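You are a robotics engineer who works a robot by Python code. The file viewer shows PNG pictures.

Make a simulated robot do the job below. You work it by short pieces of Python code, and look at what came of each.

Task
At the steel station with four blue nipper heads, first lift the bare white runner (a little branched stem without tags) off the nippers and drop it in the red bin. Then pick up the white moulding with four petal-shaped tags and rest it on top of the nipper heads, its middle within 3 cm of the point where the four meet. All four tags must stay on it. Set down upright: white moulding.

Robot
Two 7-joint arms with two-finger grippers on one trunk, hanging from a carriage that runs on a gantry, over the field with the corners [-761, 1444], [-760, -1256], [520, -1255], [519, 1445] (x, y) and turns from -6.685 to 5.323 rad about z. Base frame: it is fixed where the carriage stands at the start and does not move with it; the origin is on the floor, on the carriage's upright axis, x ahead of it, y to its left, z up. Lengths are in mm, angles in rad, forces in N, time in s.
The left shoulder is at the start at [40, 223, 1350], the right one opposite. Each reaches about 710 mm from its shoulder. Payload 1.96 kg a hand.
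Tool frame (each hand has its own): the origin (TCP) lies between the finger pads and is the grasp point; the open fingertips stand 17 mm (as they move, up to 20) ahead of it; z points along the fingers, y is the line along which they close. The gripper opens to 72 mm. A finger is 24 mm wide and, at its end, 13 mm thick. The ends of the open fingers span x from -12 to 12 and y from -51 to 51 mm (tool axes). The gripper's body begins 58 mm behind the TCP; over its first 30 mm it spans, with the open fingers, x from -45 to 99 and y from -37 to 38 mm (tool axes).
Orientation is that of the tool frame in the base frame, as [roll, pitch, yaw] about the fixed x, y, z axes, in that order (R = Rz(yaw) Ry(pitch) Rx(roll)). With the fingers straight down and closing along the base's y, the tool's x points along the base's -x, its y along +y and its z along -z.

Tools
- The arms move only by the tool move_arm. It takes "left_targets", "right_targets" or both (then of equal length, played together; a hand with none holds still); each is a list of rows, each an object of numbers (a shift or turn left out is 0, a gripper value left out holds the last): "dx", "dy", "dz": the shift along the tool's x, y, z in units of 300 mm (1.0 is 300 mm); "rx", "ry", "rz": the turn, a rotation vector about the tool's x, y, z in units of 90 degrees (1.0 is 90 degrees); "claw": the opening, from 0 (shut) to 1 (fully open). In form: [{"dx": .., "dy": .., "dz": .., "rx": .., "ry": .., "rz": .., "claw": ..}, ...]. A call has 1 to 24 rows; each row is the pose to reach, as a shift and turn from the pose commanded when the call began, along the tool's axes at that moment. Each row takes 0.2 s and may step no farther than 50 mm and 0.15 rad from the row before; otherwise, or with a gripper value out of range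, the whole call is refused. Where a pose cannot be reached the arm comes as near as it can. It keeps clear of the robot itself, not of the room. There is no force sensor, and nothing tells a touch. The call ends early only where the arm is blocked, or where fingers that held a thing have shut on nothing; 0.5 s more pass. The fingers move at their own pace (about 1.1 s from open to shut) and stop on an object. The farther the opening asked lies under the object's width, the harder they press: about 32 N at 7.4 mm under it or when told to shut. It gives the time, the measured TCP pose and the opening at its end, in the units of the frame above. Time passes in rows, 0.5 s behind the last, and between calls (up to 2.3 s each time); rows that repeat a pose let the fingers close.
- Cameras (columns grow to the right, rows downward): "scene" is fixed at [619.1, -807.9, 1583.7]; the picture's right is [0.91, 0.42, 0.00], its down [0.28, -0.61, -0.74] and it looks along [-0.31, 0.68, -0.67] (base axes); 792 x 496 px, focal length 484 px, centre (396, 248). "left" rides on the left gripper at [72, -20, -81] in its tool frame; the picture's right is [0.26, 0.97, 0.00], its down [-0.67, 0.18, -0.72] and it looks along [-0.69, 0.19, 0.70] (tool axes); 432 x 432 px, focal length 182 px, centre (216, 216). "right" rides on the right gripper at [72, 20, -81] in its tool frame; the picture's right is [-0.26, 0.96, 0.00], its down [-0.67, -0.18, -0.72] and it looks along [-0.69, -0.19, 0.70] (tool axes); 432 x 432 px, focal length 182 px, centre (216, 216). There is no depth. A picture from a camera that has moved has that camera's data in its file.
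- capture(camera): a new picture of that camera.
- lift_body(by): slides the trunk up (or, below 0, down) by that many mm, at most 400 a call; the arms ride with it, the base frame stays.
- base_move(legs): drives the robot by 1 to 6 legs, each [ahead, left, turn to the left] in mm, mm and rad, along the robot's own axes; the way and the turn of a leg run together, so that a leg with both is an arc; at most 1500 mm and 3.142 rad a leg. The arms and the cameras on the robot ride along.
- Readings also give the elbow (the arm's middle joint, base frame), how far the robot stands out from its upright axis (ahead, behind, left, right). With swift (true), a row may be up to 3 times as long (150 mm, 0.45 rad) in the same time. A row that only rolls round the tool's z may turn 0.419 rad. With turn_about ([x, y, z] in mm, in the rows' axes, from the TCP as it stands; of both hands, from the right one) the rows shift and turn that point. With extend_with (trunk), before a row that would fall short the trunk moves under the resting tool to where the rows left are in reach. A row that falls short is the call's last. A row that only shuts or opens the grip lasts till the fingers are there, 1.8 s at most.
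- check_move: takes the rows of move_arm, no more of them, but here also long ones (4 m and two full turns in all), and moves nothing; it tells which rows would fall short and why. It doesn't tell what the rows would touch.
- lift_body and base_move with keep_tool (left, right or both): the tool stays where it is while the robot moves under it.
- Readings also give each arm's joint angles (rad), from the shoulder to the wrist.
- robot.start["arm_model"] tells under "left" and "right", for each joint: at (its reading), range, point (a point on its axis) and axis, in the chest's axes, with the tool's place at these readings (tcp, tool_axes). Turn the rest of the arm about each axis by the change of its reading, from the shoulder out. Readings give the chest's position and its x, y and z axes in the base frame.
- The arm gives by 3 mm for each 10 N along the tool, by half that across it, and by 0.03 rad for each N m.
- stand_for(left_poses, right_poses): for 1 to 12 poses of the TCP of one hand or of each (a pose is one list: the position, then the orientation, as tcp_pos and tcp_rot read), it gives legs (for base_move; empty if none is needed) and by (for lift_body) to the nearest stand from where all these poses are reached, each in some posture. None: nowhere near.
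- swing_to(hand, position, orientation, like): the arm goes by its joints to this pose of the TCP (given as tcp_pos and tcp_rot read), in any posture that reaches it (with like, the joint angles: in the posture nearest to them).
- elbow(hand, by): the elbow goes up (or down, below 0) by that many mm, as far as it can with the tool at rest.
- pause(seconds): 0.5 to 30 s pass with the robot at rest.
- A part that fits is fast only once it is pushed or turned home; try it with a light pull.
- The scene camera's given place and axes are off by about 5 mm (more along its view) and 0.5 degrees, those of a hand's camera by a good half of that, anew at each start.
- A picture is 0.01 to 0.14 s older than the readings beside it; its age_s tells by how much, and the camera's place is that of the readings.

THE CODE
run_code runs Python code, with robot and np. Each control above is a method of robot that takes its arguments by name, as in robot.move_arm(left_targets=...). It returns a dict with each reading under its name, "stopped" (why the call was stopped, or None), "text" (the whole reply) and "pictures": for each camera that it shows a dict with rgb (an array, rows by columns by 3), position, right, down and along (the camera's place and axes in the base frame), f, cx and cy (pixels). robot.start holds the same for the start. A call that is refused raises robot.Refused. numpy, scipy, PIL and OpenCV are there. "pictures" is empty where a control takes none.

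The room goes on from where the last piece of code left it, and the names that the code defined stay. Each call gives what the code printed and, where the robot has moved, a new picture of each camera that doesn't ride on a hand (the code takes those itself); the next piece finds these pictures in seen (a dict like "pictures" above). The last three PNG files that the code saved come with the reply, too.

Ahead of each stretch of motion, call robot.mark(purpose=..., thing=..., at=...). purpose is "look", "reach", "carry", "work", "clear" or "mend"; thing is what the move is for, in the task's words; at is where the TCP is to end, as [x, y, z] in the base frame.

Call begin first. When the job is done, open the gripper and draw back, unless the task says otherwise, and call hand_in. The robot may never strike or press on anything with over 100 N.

Request:
begin()

```text
The code runs in /workdir/runs/start0.
time_s: 0.0
left_tcp_pos: [310.0, -32.6, 1287.7]
left_tcp_rot: [3.141, -0.001, -3.141]
left_width: 72.0
left_joint angles: [2.567, -0.103, 1.133, 1.663, 0.869, -0.932, 0.318]
left_elbow: [189.8, 170.3, 1560.7]
right_tcp_pos: [318.3, -411.3, 1242.9]
right_tcp_rot: [3.141, 0.002, -3.14]
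right_width: 71.8
right_joint angles: [2.946, 0.852, 0.115, 1.871, 1.199, -0.625, -1.033]
right_elbow: [97.6, -416.8, 1515.4]
trunk travel left (down, up): [-673.0, 167.0]
robot x, y, heading: [-0.8, 1.2, -0.002]
stands out: [366.0, 94.0, 279.0, 488.0]
chest position: [0.2, -1.1, 1350.7]
chest axes: [[1.0, 0.0, 0.0], [0.0, 1.0, 0.0], [0.0, 0.0, 1.0]]
at 0 s; pictures: scene
```

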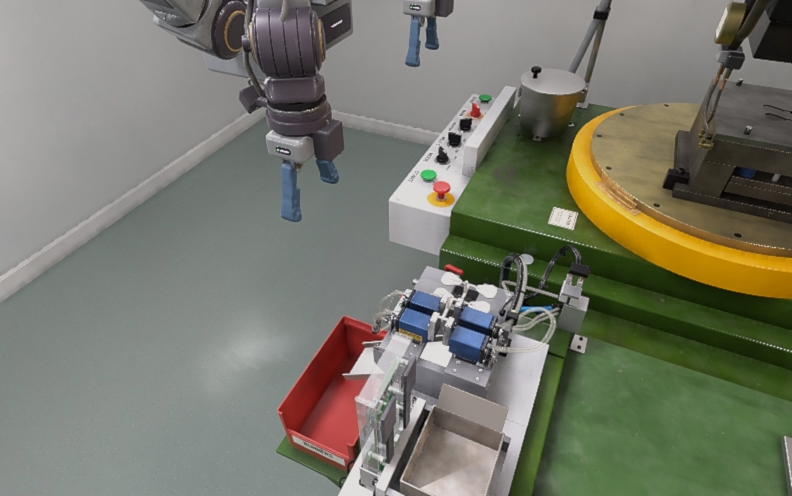

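```python
import numpy as np, cv2
from PIL import Image
print(robot.start.keys())
print(robot.start['arm_model'])
P={}
for c in ['scene','left','right']:
    r=robot.capture(camera=c)
    P[c]=r['pictures'][c]
    print({k:v for k,v in P[c].items() if k!='rgb'})
def crop(p,box,s,name):
    im=Image.fromarray(p['rgb']).crop(box)
    im.resize((int(im.width*s),int(im.height*s)),Image.BICUBIC).save(name)
crop(P['scene'],(370,240,550,400),6,'a.png')
crop(P['left'],(0,0,432,432),2,'l.png')
crop(P['right'],(0,0,432,432),2,'r.png')
```

```text
dict_keys(['stopped', 'text', 'time_s', 'left_tcp_pos', 'left_tcp_rot', 'left_width', 'left_joint angles', 'left_elbow', 'right_tcp_pos', 'right_tcp_rot', 'right_width', 'right_joint angles', 'right_elbow', 'trunk travel left (down, up)', 'robot x, y, heading', 'stands out', 'chest position', 'chest axes', 'pictures', 'arm_model'])
{'left': {'at': [2.56703, -0.10315, 1.13237, 1.66417, 0.86848, -0.93148, 0.31782], 'range': [[-1.15192, 2.96706], [-0.40143, 2.56563], [-2.56563, 2.56563], [0.03491, 2.51327], [-1.46608, 1.46608], [-2.00713, 2.00713], [-3.00197, 3.00197]], 'point': [[40.0, 157.9, 0.0], [40.0, 222.7, 0.0], [82.3, 214.6, 65.3], [189.4, 170.8, 209.0], [256.9, -15.3, 152.7], [309.8, -32.7, 111.2], [309.8, -32.7, 56.2]], 'axis': [[0.0, -1.0, 0.0], [-0.8394, 0.0, 0.5435], [-0.5406, 0.103, -0.8349], [0.7838, 0.4222, -0.4554], [0.5668, -0.1865, 0.8025], [-0.3125, -0.9499, -0.0001], [0.0, -0.0001, 1.0]], 'slides': [False, False, False, False, False, False, False], 'tcp': [309.8, -32.7, -61.8], 'tool_axes': [[-1.0, 0.0, 0.0], [0.0, 1.0, 0.0001], [0.0, 0.0001, -1.0]]}, 'right': {'at': [2.94542, 0.85242, 0.11554, 1.87082, 1.19939, -0.6243, -1.03289], 'range': [[-1.15192, 2.96706], [-0.40143, 2.56563], [-2.56563, 2.56563], [0.03491, 2.51327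], [-1.46608, 1.46608], [-2.00713, 2.00713], [-3.00197, 3.00197]], 'point': [[40.0, -157.9, 0.0], [40.0, -222.7, 0.0], [50.0, -281.5, 50.5], [101.0, -416.8, 165.2], [297.9, -375.9, 121.4], [318.7, -410.8, 65.1], [318.7, -410.8, 10.1]], 'axis': [[0.0, -1.0, 0.0], [0.9808, 0.0, -0.195], [0.1283, -0.7529, 0.6455], [0.0327, 0.6538, 0.756], [-0.4155, 0.6968, -0.5846], [-0.8589, -0.5121, 0.0], [0.0001, -0.0001, -1.0]], 'slides': [False, False, False, False, False, False, False], 'tcp': [318.7, -410.8, -107.9], 'tool_axes': [[-1.0, 0.0002, -0.0001], [0.0002, 1.0, -0.0001], [0.0001, -0.0001, -1.0]]}}
{'position': array([ 619.1, -807.9, 1583.7]), 'right': array([0.908, 0.419, 0.   ]), 'down': array([ 0.2798, -0.6064, -0.7443]), 'along': array([-0.3119,  0.6758, -0.6678]), 'f': 483.7, 'cx': 396.0, 'cy': 248.0, 'age_s': 0.056}
{'position': array([ 237. ,  -52.3, 1367.2]), 'right': array([-2.622e-01,  9.651e-01,  6.000e-04]), 'down': array([0.6738, 0.1826, 0.716 ]), 'along': array([ 0.6908,  0.1881, -0.6981]), 'f': 181.6, 'cx': 216.0, 'cy': 216.0, 'age_s': 0.033}
{'position': array([ 246.9, -390.7, 1322.2]), 'right': array([2.617e-01, 9.651e-01, 1.000e-04]), 'down': array([ 0.674 , -0.1829,  0.7158]), 'along': array([ 0.6908, -0.1872, -0.6984]), 'f': 181.6, 'cx': 216.0, 'cy': 216.0, 'age_s': 0.045}
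at 0 s; pictures: a.png, l.png, r.png
```

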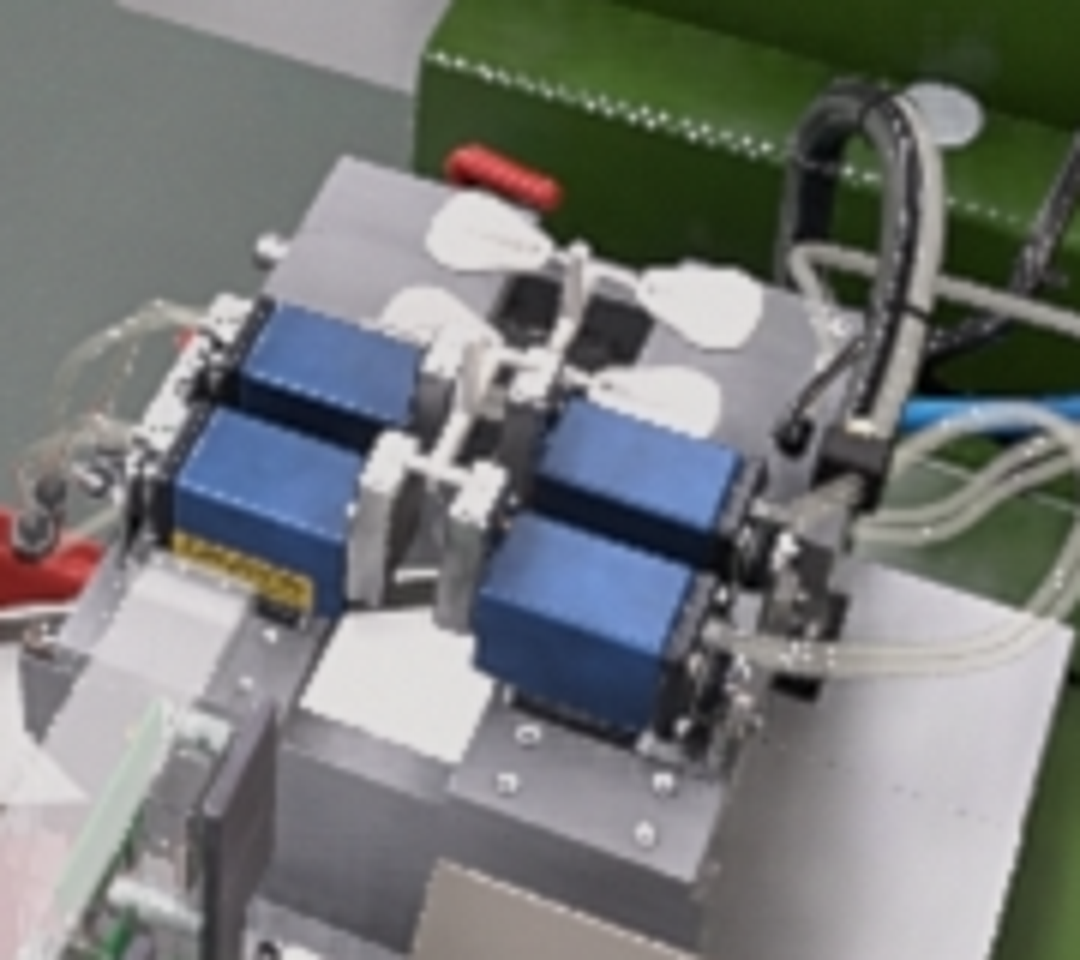

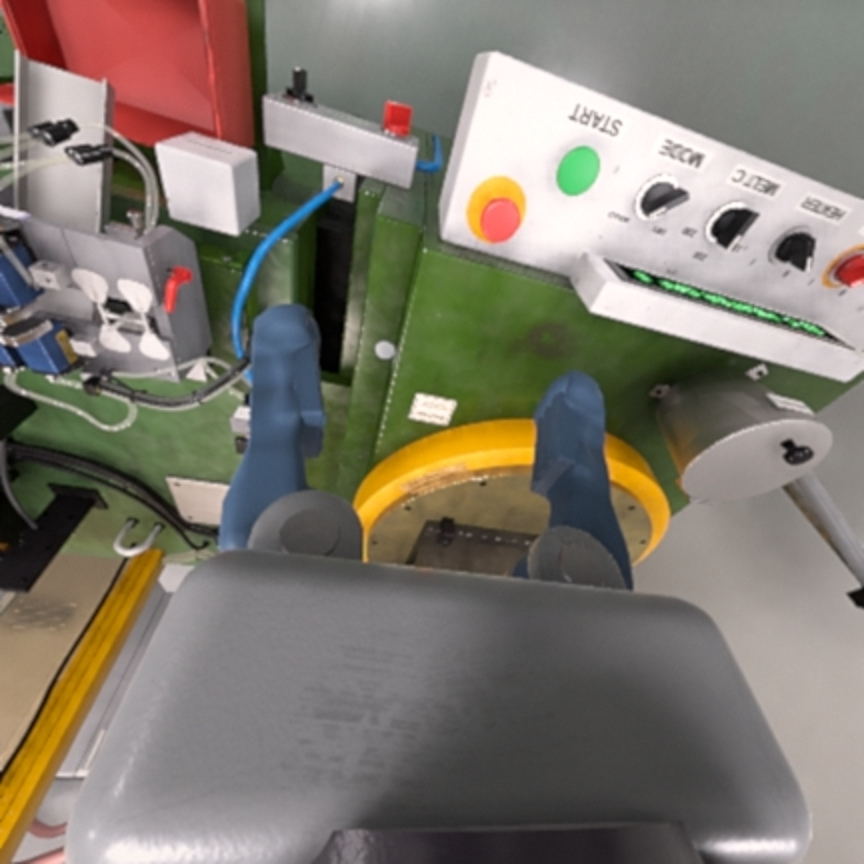

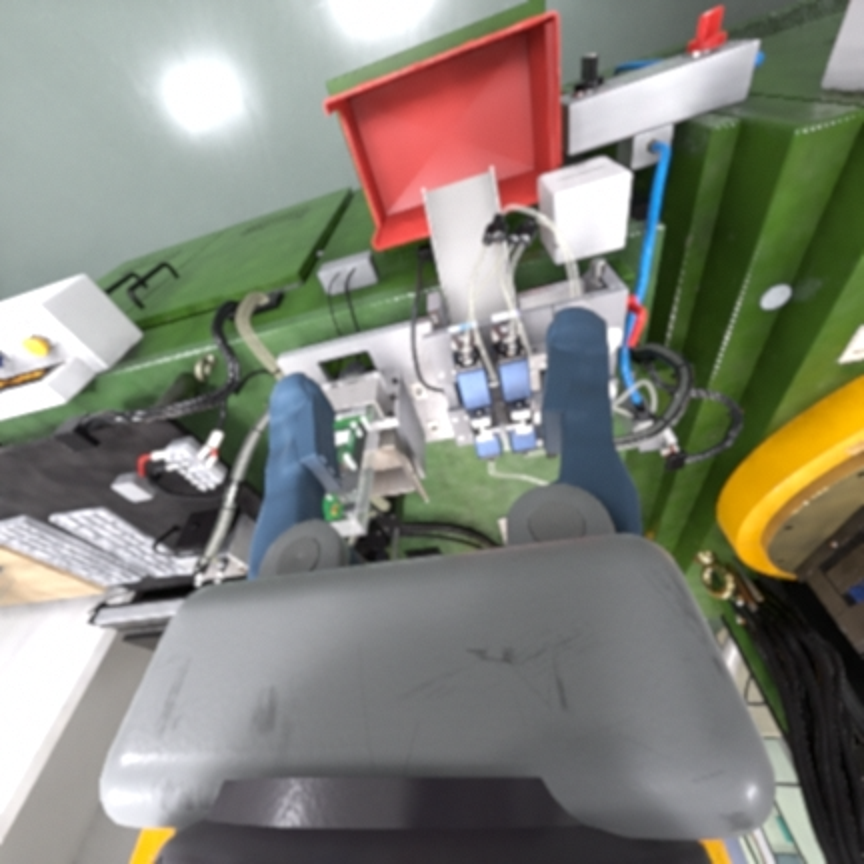

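```python
def avg(c,n=4):
    ps=[robot.capture(camera=c)['pictures'][c] for i in range(n)]
    p=dict(ps[-1]); p['rgb']=np.mean([q['rgb'].astype(float) for q in ps],0).round().astype(np.uint8); return p
def cropg(p,box,s,name,step=10,pts=None):
    im=Image.fromarray(p['rgb']).crop(box)
    a=np.array(im.resize((int(im.width*s),int(im.height*s)),Image.LANCZOS)).copy()
    for u in range((box[0]//step+1)*step,box[2],step):
        x=int((u-box[0])*s); cv2.line(a,(x,0),(x,8),(255,255,0),1); cv2.putText(a,str(u),(x-12,20),0,0.4,(255,255,0),1)
    for v in range((box[1]//step+1)*step,box[3],step):
        y=int((v-box[1])*s); cv2.line(a,(0,y),(8,y),(255,255,0),1); cv2.putText(a,str(v),(10,y+4),0,0.4,(255,255,0),1)
    if pts is not None:
        for X in pts:
            u,v=proj(p,X); cv2.circle(a,(int((u-box[0])*s),int((v-box[1])*s)),3,(255,0,255),-1)
    Image.fromarray(a).save(name)
def ray(p,u,v):
    d=np.array(p['along'])+np.array(p['right'])*(u-p['cx'])/p['f']+np.array(p['down'])*(v-p['cy'])/p['f']
    return np.array(p['position'],float),d/np.linalg.norm(d)
def proj(p,X):
    d=np.array(X,float)-p['position']; z=d@p['along']
    return np.array([p['cx']+p['f']*(d@p['right'])/z,p['cy']+p['f']*(d@p['down'])/z])
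def tri(*obs):
    A=np.zeros((3,3));b=np.zeros(3)
    for p,u,v in obs:
        o,d=ray(p,u,v);M=np.eye(3)-np.outer(d,d);A+=M;b+=M@o
    X=np.linalg.solve(A,b)
    return X.round(1),[ (proj(p,X)-[u,v]).round(1).tolist() for p,u,v in obs]
def atz(p,u,v,z):
    o,d=ray(p,u,v);return (o+d*(z-o[2])/d[2]).round(1)
P0={c:avg(c) for c in ['scene','left','right']}
cropg(P0['scene'],(410,260,510,350),10,'a.png')
cropg(P0['left'],(0,105,110,205),9,'l.png')
cropg(P0['right'],(205,150,295,240),10,'r.png')
```

```text
at 0 s; pictures: a.png, l.png, r.png
```

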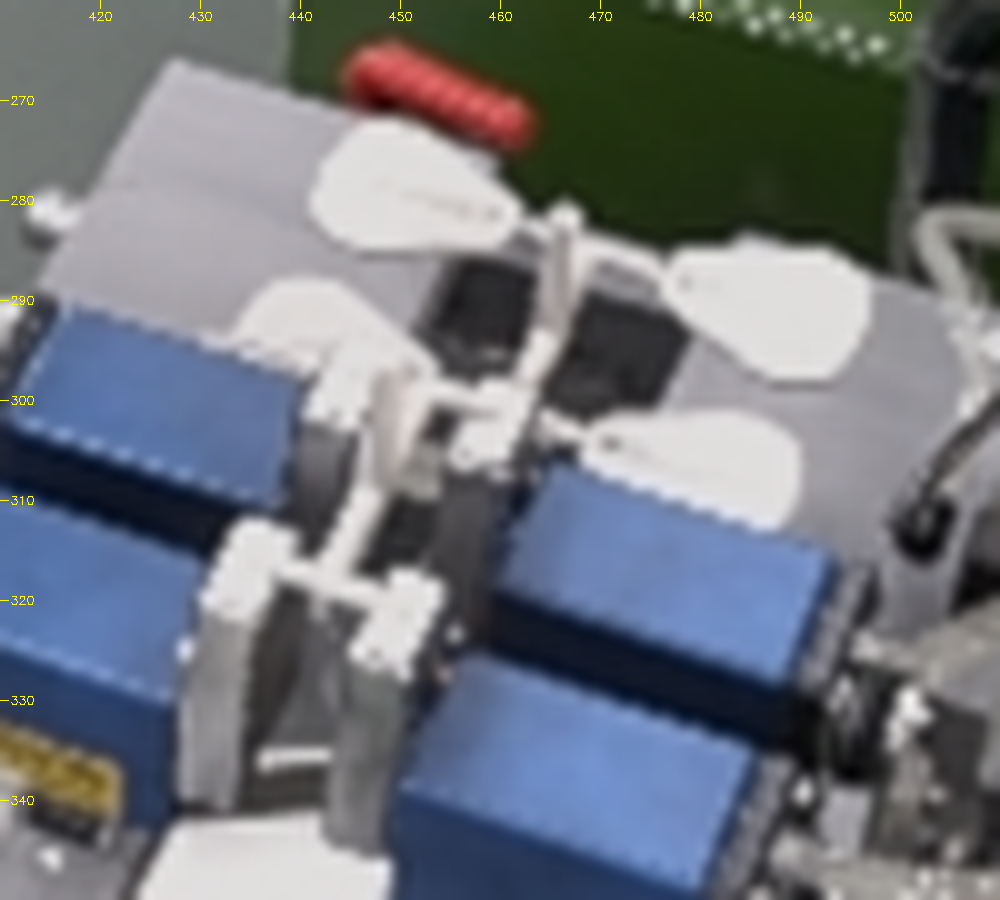

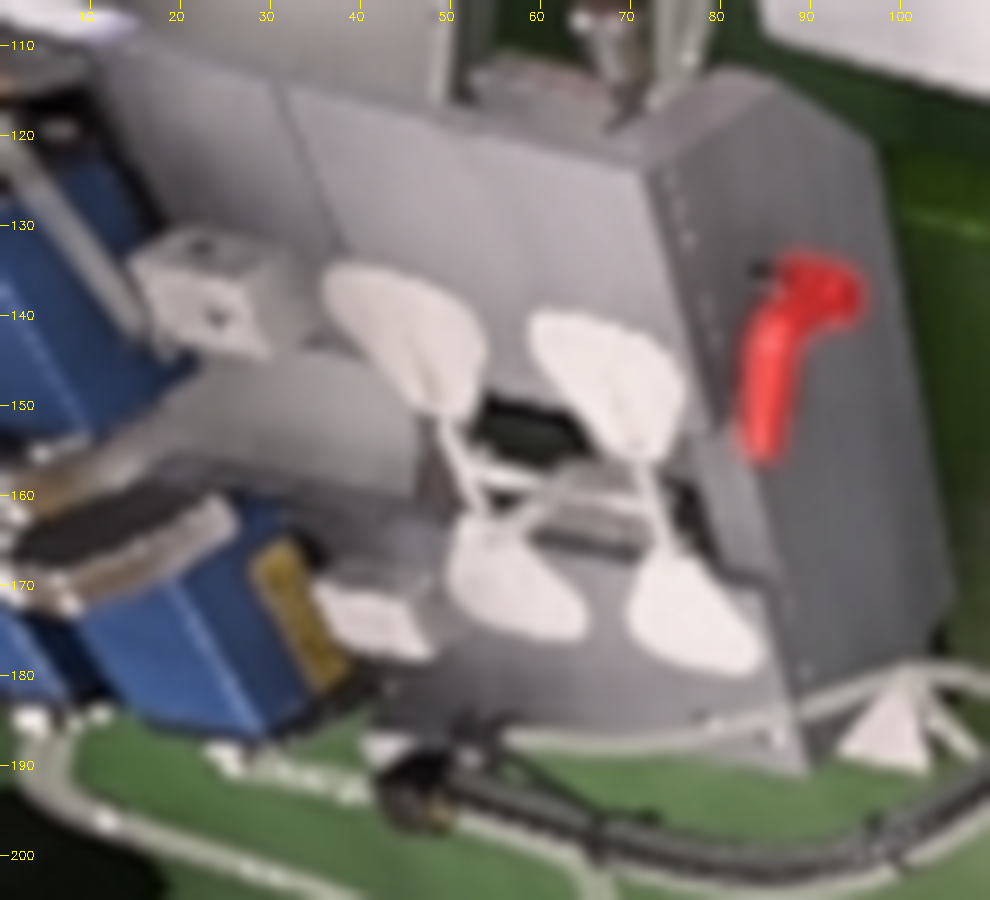

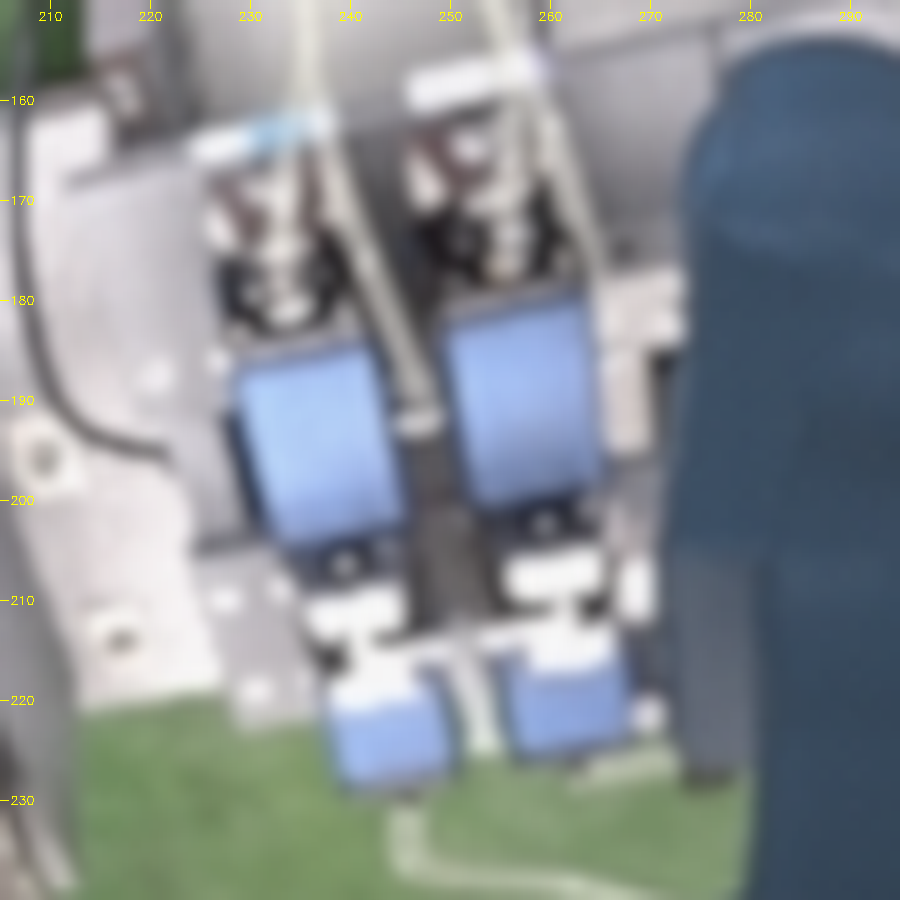

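```python
S,L,R=P0['scene'],P0['left'],P0['right']
print('run top',tri((S,449.5,298),(R,253.5,224.5)))
print('run base',tri((S,447.5,309.5),(R,251,214)))
print('run near junction',tri((S,443,318),(R,241.5,215.5)))
print('jaw near-left',tri((S,434.5,317),(R,240.5,211)))
print('jaw far-left',tri((S,444,298.5),(R,260.3,207.3)))
print('jaw near-right',tri((S,449.8,322.5),(R,242.5,219)))
print('jaw far-right',tri((S,459,303),(R,262,215)))
print('blue nl corner',tri((S,427.5,330),(R,232.7,204.5)))
print('m junction far',tri((S,468,285),(L,72.5,161)))
print('m petal FL root',tri((S,462,282),(L,71.5,156.5)))
print('m petal FR root',tri((S,476.5,288),(L,74.3,165.5)))
print('m petal NR root',tri((S,468.5,304),(L,53.5,162)))
print('m petal FL c',tri((S,450,278.5),(L,68,147)))
print('m petal FR c',tri((S,488,290.5),(L,77,173)))
print('m top',tri((S,466.5,281.5),(L,54,166)))
print('red handle end',tri((S,462,272.5),(L,85,155)))
cropg(S,(260,295,420,485),5,'a.png')
cropg(R,(150,0,330,150),6,'r.png')
```

```text
run top (array([ 501.4, -387.9, 1106.4]), [[-1.2, 1.2], [1.1, 0.7]])
run base (array([ 499.7, -388.1, 1081.9]), [[-1.7, 1.6], [1.4, 0.9]])
run near junction (array([ 499.2, -405.6, 1082.3]), [[-2.2, 1.8], [1.7, 1.1]])
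jaw near-left (array([ 488. , -406.2, 1080.3]), [[-1.7, 1.4], [1.3, 0.8]])
jaw far-left (array([ 488.1, -369.7, 1080.4]), [[-1.5, 1.4], [1.4, 0.8]])
jaw near-right (array([ 510.1, -406.3, 1080.5]), [[-1.5, 1.3], [1.2, 0.7]])
jaw far-right (array([ 509.8, -368.4, 1079.8]), [[-1.5, 1.5], [1.3, 0.8]])
blue nl corner (array([ 483.2, -418.6, 1064.1]), [[-2.0, 1.5], [1.5, 0.9]])
m junction far (array([ 497.1, -282.9, 1030.2]), [[-2.7, 0.7], [1.3, 2.1]])
m petal FL root (array([ 486.3, -281.4, 1030.9]), [[-2.9, 0.7], [1.4, 2.3]])
m petal FR root (array([ 510.1, -283. , 1028.6]), [[-3.5, 1.0], [1.6, 2.6]])
m petal NR root (array([ 510.1, -320.8, 1030.3]), [[-3.1, 0.8], [1.6, 2.3]])
m petal FL c (array([ 466.3, -282.1, 1031.1]), [[-2.9, 0.6], [1.6, 2.5]])
m petal FR c (array([ 528.1, -281.8, 1029.5]), [[-3.6, 1.2], [1.5, 2.6]])
m top (array([ 498.3, -302. , 1056.4]), [[-2.9, 0.8], [1.5, 2.3]])
red handle end (array([ 478.5, -257.2, 1026.9]), [[-2.7, 0.7], [1.3, 2.3]])
at 0 s; pictures: a.png, r.png
```

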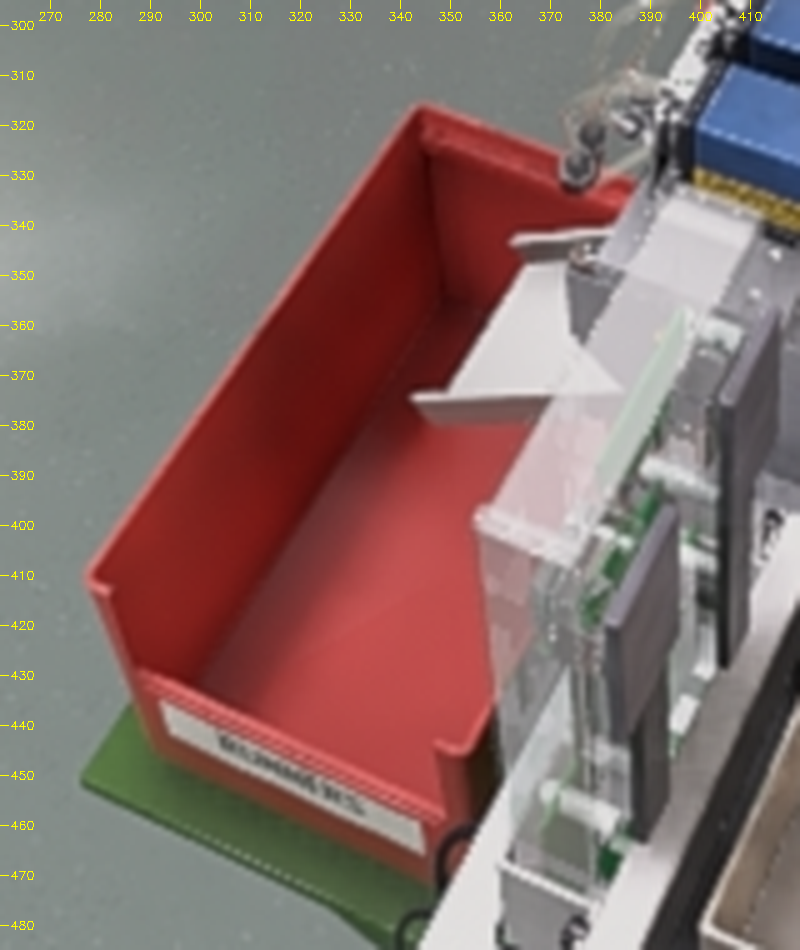

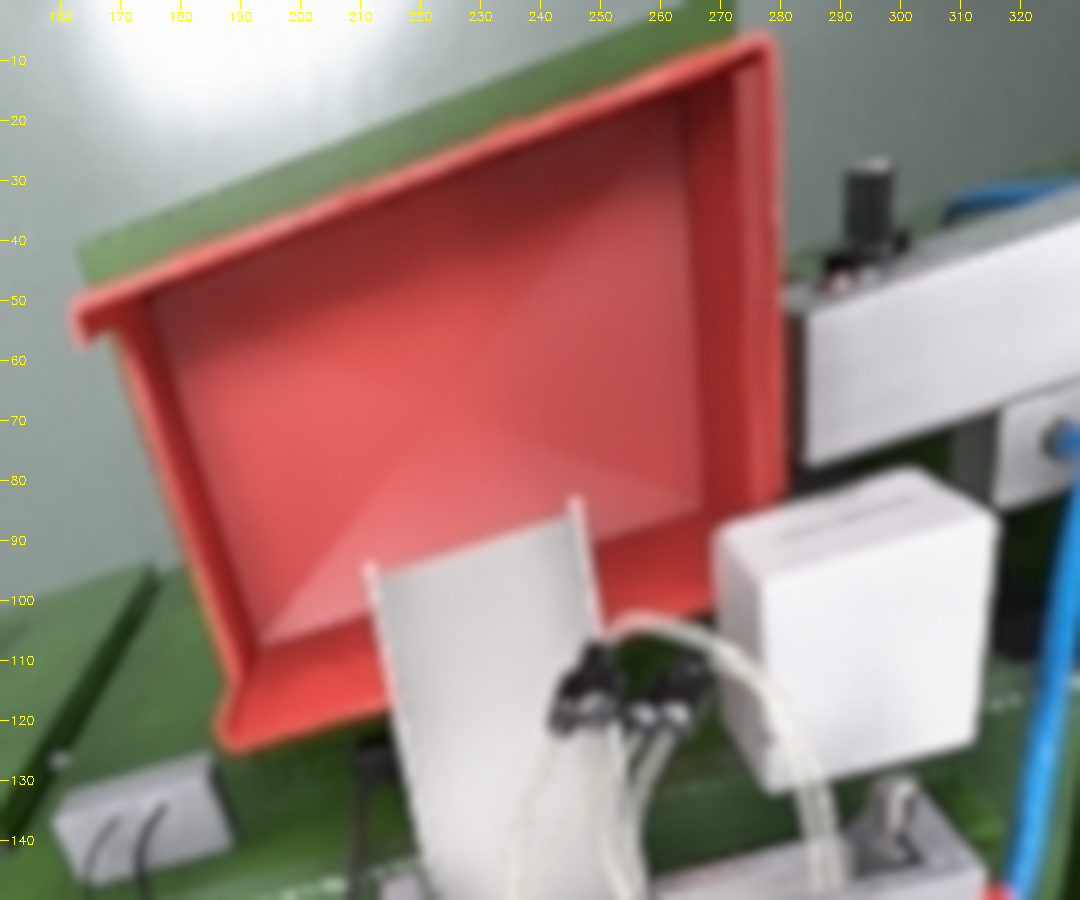

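```python
print('bin far-left',tri((S,344.5,316.5),(R,278,7)))
print('bin near-left',tri((S,278.5,410.5),(R,162.5,51)))
print('bin near-right',tri((S,353.5,444.5),(R,188,124.5)))
print('bin floor far-left',tri((S,349,355),(R,263,18)))
print('chute near',tri((S,342.5,374.5),(R,211.5,94.5)))
print('chute far',tri((S,362.5,343),(R,246,83.5)))
print('fitting',tri((S,375.5,328),(R,248,114)))
print('hose top',tri((S,513,255),(R,343,192)))
print('hose conn',tri((S,512,316),(L,46,193)))
from scipy.spatial.transform import Rotation as Rot
print(robot.stand_for(right_poses=[[500,-388,1100,np.pi,0,np.pi],[498,-302,1050,np.pi,0,np.pi],[290,-420,900,np.pi,0,np.pi],[500,-388,1170,np.pi,0,np.pi]]))
print(robot.stand_for(right_poses=[[500,-388,1100,np.pi,0,np.pi],[498,-302,1050,np.pi,0,np.pi],[290,-420,830,np.pi,0,np.pi],[500,-388,1170,np.pi,0,np.pi]]))
cropg(S,(480,230,610,370),7,'a.png')
cropg(R,(270,130,390,250),8,'r.png')
cropg(L,(0,150,140,250),7,'l.png')
```

```text
bin far-left (array([ 251.1, -270.8,  817.6]), [[-1.8, 0.7], [1.7, 1.5]])
bin near-left (array([ 250.6, -501.9,  819.7]), [[-2.5, 0.3], [1.9, 1.6]])
bin near-right (array([ 397.4, -502.8,  821.7]), [[-2.8, 0.9], [1.6, 1.0]])
bin floor far-left (array([ 258.7, -278.7,  700.9]), [[-1.2, 0.4], [0.9, 0.8]])
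chute near (array([ 337.9, -422.5,  873.8]), [[-1.7, 0.6], [1.2, 0.9]])
chute far (array([ 338.1, -349.7,  873.1]), [[-1.5, 0.7], [1.2, 0.9]])
fitting (array([ 371.8, -359.4,  944.3]), [[-1.4, 0.7], [1.2, 0.7]])
hose top (array([ 545.4, -192.1, 1029. ]), [[-2.8, 4.2], [4.1, 2.1]])
hose conn (array([ 577.6, -341.5, 1057.3]), [[-3.7, 1.3], [1.5, 2.3]])
{'stopped': None, 'text': 'legs: [[75.0, 0.0, 0.0]]\nby: 0.0', 'legs': [[75.0, 0.0, 0.0]], 'by': 0.0, 'pictures': {}}
{'stopped': None, 'text': 'legs: [[75.0, -75.0, 0.0]]\nby: 0.0', 'legs': [[75.0, -75.0, 0.0]], 'by': 0.0, 'pictures': {}}
at 0 s; pictures: scene, a.png, r.png, l.png
```

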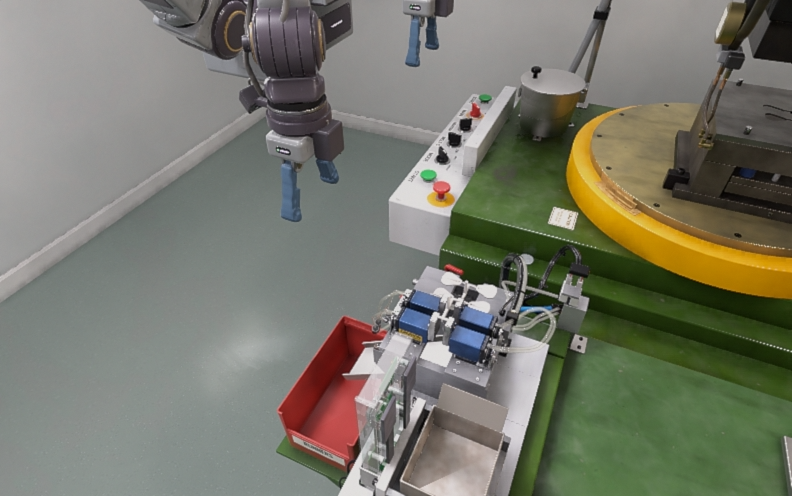

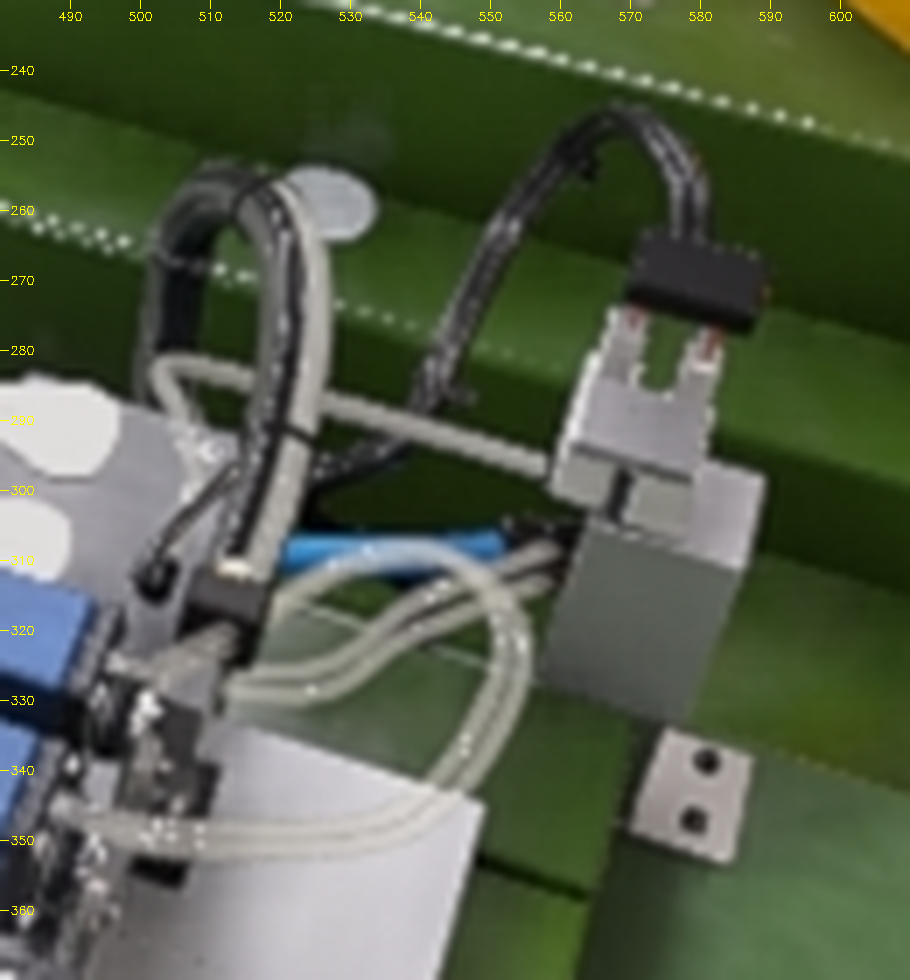

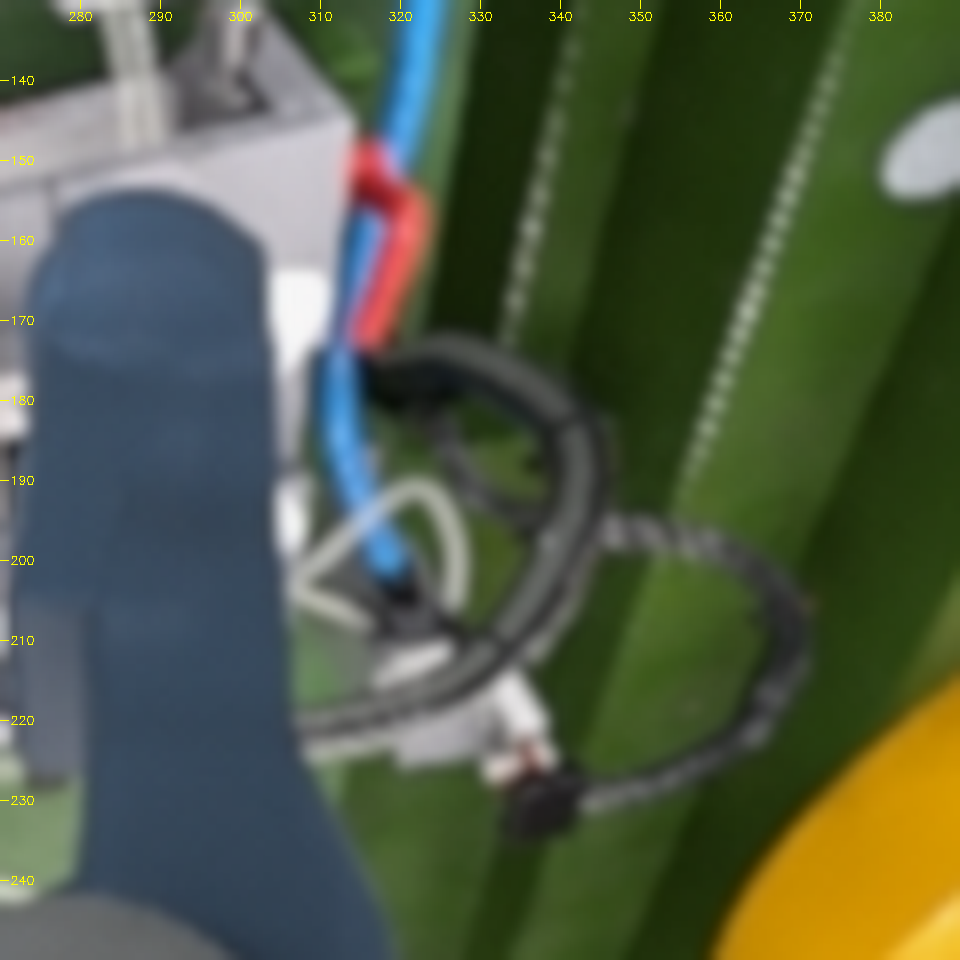

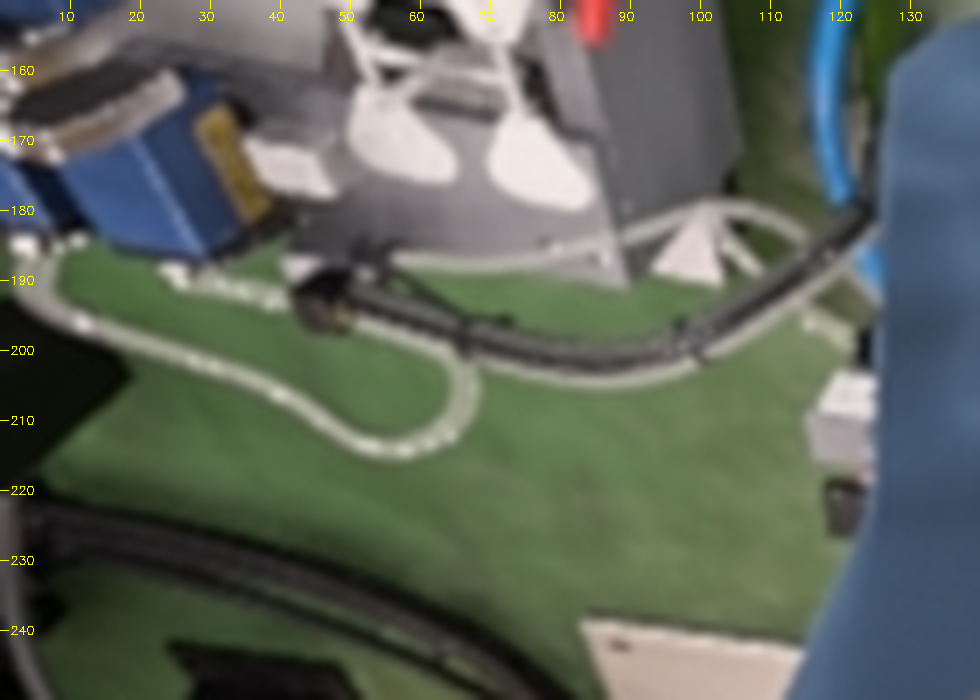

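```python
def Rm(rpy): return Rot.from_euler('xyz',rpy).as_matrix()
RD=Rm([np.pi,0,np.pi])
cmd={'p':np.array([318.5,-411.0,1242.7]),'R':RD.copy()}
def rows_for(poses):
    out=[]
    for p,Rr,c in poses:
        d=cmd['R'].T@(np.array(p,float)-cmd['p'])/300
        rv=Rot.from_matrix(cmd['R'].T@Rr).as_rotvec()/(np.pi/2)
        r=dict(dx=float(d[0]),dy=float(d[1]),dz=float(d[2]),rx=float(rv[0]),ry=float(rv[1]),rz=float(rv[2]))
        if c is not None: r['claw']=float(c)
        out.append(r)
    return out
way=[[490,-388,1160],[500,-388,1106],[500,-388,1160],[300,-430,1140],[295,-440,850],[300,-400,1140],[498,-302,1130],[498,-302,1054],[498,-302,1140],[500,-388,1140],[500,-388,1106],[500,-388,1180],[400,-400,1230]]
r=robot.check_move(right_targets=rows_for([(w,RD,None) for w in way]))
print(r['text'])
print(tri((S,390,200),(L,246,27)),tri((S,441,190),(L,250,110)))
```

```text
every row is in reach
(array([225.7,  -1.7, 926.3]), [[-2.5, 0.1], [0.3, 4.7]]) (array([332.3,  47. , 953.3]), [[-1.5, 0.5], [0.3, 1.9]])
at 0 s; pictures: scene
```

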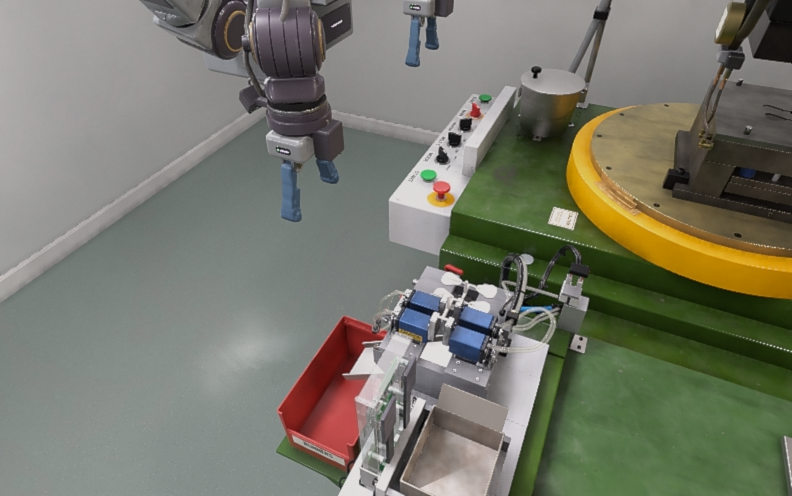

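```python
from scipy.interpolate import BSpline
def curve(ctrl,n,ease=True):
    ctrl=np.array(ctrl,float);k=min(2,len(ctrl)-1)
    t=np.r_[np.zeros(k),np.linspace(0,1,len(ctrl)-k+1),np.ones(k)]
    pts=BSpline(t,ctrl,k)(np.linspace(0,1,600))
    s=np.r_[0,np.cumsum(np.linalg.norm(np.diff(pts,axis=0),axis=1))]
    u=np.arange(1,n+1)/n
    if ease: u=0.35*u+0.65*(3*u**2-2*u**3)
    return np.stack([np.interp(u*s[-1],s,pts[:,i]) for i in range(3)],1)
def show(r):
    print({k:r[k] for k in ['stopped','time_s','right_tcp_pos','right_tcp_rot','right_width','right_joint angles','right_elbow','chest position']})
def play(poses):
    r=robot.move_arm(right_targets=rows_for(poses))
    if r['stopped'] is None:
        cmd['p']=np.array(poses[-1][0],float);cmd['R']=poses[-1][1]
    else:
        print(r['text']); cmd['p']=np.array(r['right_tcp_pos']);cmd['R']=Rm(r['right_tcp_rot'])
    show(r);return r
robot.mark(purpose='reach',thing='bare white runner',at=[500,-388,1106])
pts=curve([cmd['p'],[470,-392,1225],[497,-388,1152]],8)
r=play([(p,RD,1-0.45*(i+1)/8) for i,p in enumerate(pts)])
P1={c:avg(c) for c in ['scene','left','right']}
cropg(P1['right'],(0,0,432,432),2,'r0.png',step=50)
cropg(P1['right'],(130,80,290,220),6,'r.png')
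cropg(P1['scene'],(400,220,520,350),8,'a.png')
```

```text
{'stopped': None, 'time_s': 2.2, 'right_tcp_pos': [498.7, -388.3, 1152.3], 'right_tcp_rot': [-3.14, 0.0, -3.136], 'right_width': 40.1, 'right_joint angles': [2.007, 0.417, 0.29, 0.913, 0.798, -0.939, -0.951], 'right_elbow': [267.8, -321.5, 1428.1], 'chest position': [0.2, -1.1, 1350.7]}
at 2 s; pictures: scene, r0.png, r.png, a.png
```

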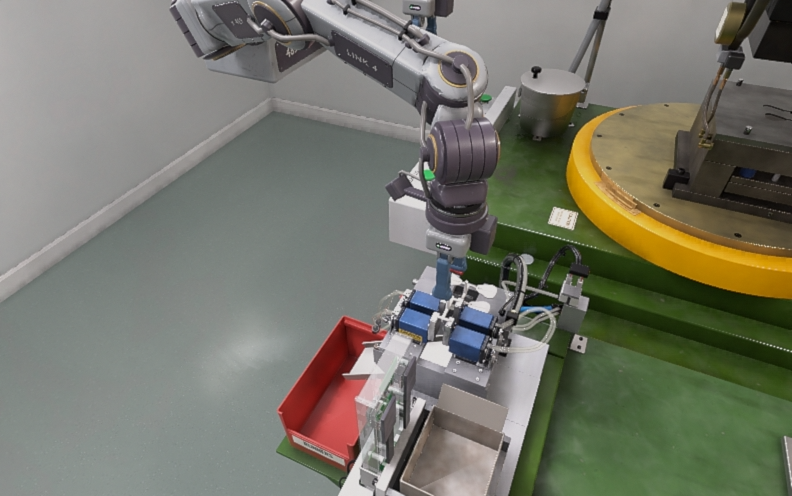

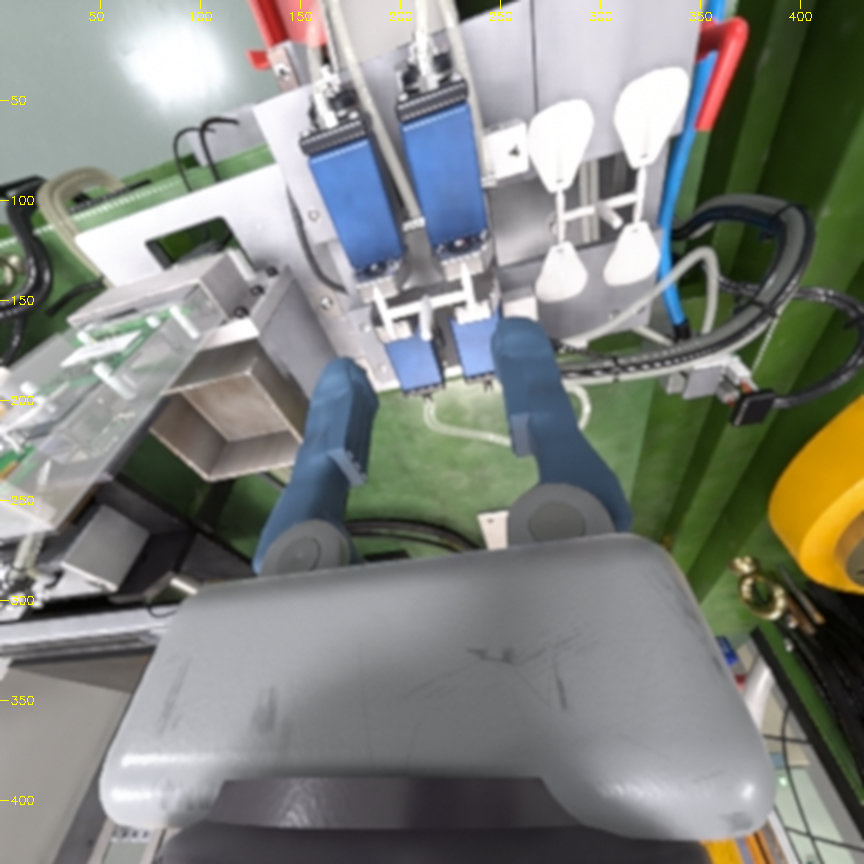

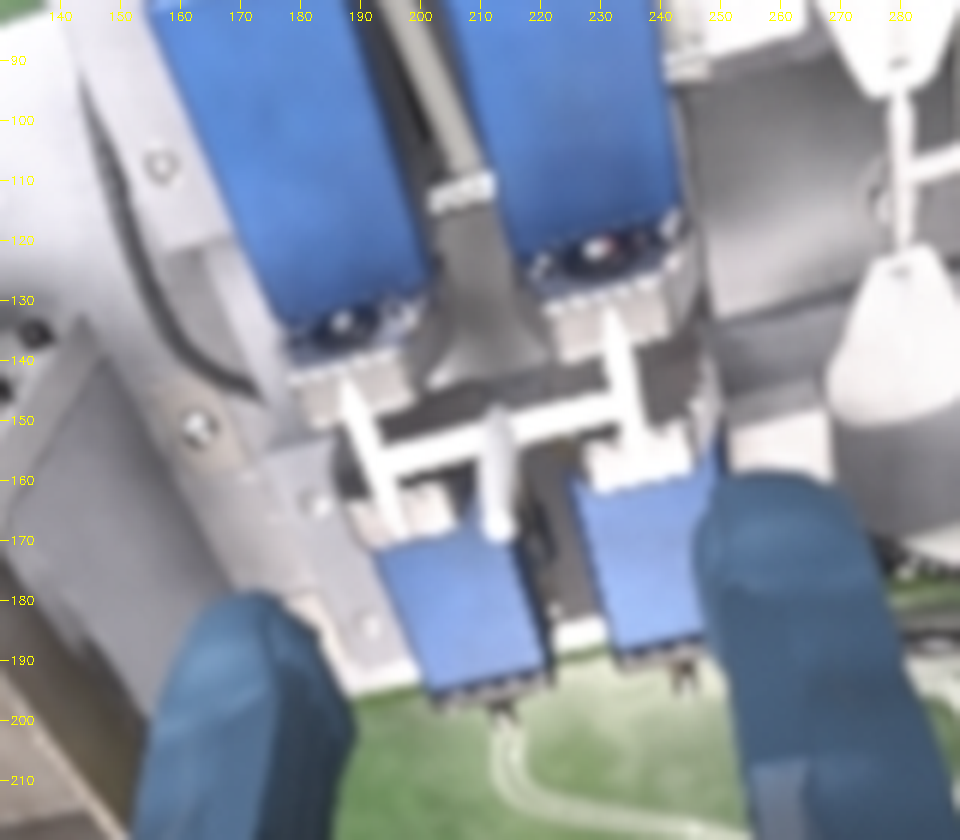

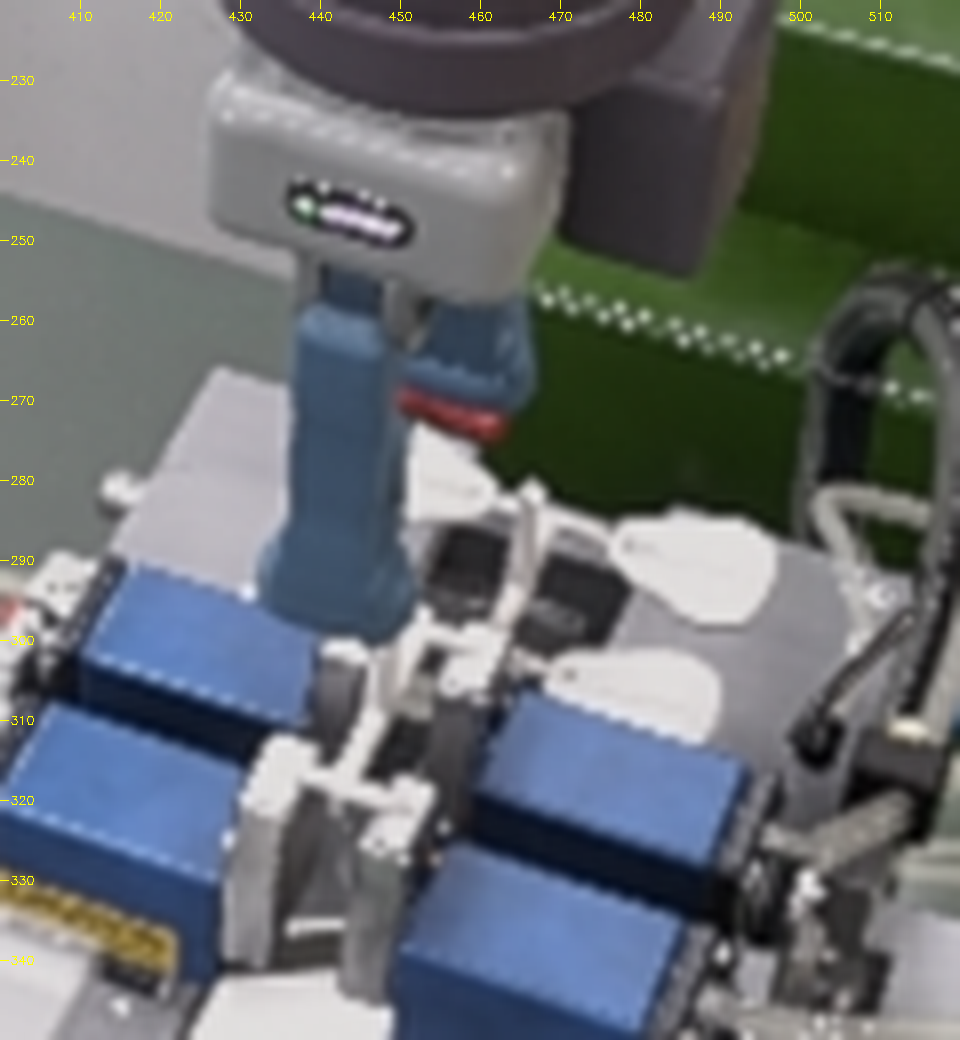

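```python
R1=P1['right'];S1=P1['scene']
print({k:v for k,v in R1.items() if k!='rgb'})
print('top',tri((R1,213.2,168),(R,253.5,224.3)),tri((R1,213.2,168),(S1,452.7,297.3)))
print('base',tri((R1,212.8,152.8),(R,251,214.3)),tri((R1,212.8,152.8),(S1,447.5,309.5)))
print('jaw nl',tri((R1,188.7,144.5),(R,240.5,211)),tri((R1,188.7,144.5),(S,434.5,317)))
print('jaw fl',tri((R1,231.8,133.3),(R,260.3,207.3)),tri((R1,231.8,133.3),(S,444,298.5)))
print('blue nl',tri((R1,177,135),(R,232.7,204.5)),tri((R1,177,135),(S,427.5,330)))
cropg(R1,(250,20,360,160),7,'r.png')
cropg(R1,(170,120,255,180),12,'r0.png')
cropg(S1,(425,270,485,335),15,'a.png')
```

```text
{'position': array([ 426.9, -368.4, 1231.4]), 'right': array([ 2.572e-01,  9.663e-01, -6.000e-04]), 'down': array([ 0.675 , -0.1793,  0.7157]), 'along': array([ 0.6915, -0.1844, -0.6984]), 'f': 181.6, 'cx': 216.0, 'cy': 216.0, 'age_s': 0.043}
top (array([ 498.6, -389.6, 1106.3]), [[0.2, -0.1], [-0.1, 0.0]]) (array([ 502.6, -387.2, 1107.3]), [[4.5, 4.2], [-3.4, 1.3]])
base (array([ 498.9, -390.5, 1080.4]), [[0.0, -0.0], [-0.0, -0.0]]) (array([ 499.5, -388.6, 1084.3]), [[2.3, 2.2], [-1.9, 0.6]])
jaw nl (array([ 487.2, -408.6, 1078.5]), [[0.2, -0.2], [-0.1, 0.1]]) (array([ 487.9, -406.6, 1082.7]), [[2.3, 2.2], [-1.8, 0.4]])
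jaw fl (array([ 488. , -371.4, 1077.6]), [[-0.2, 0.1], [0.1, -0.1]]) (array([ 488. , -369.9, 1082.3]), [[2.0, 2.0], [-1.5, 0.5]])
blue nl (array([ 483.3, -421. , 1060.5]), [[-0.2, 0.2], [0.1, -0.1]]) (array([ 483.4, -418. , 1066.3]), [[2.0, 2.0], [-1.7, 0.2]])
at 2 s; pictures: r.png, r0.png, a.png
```

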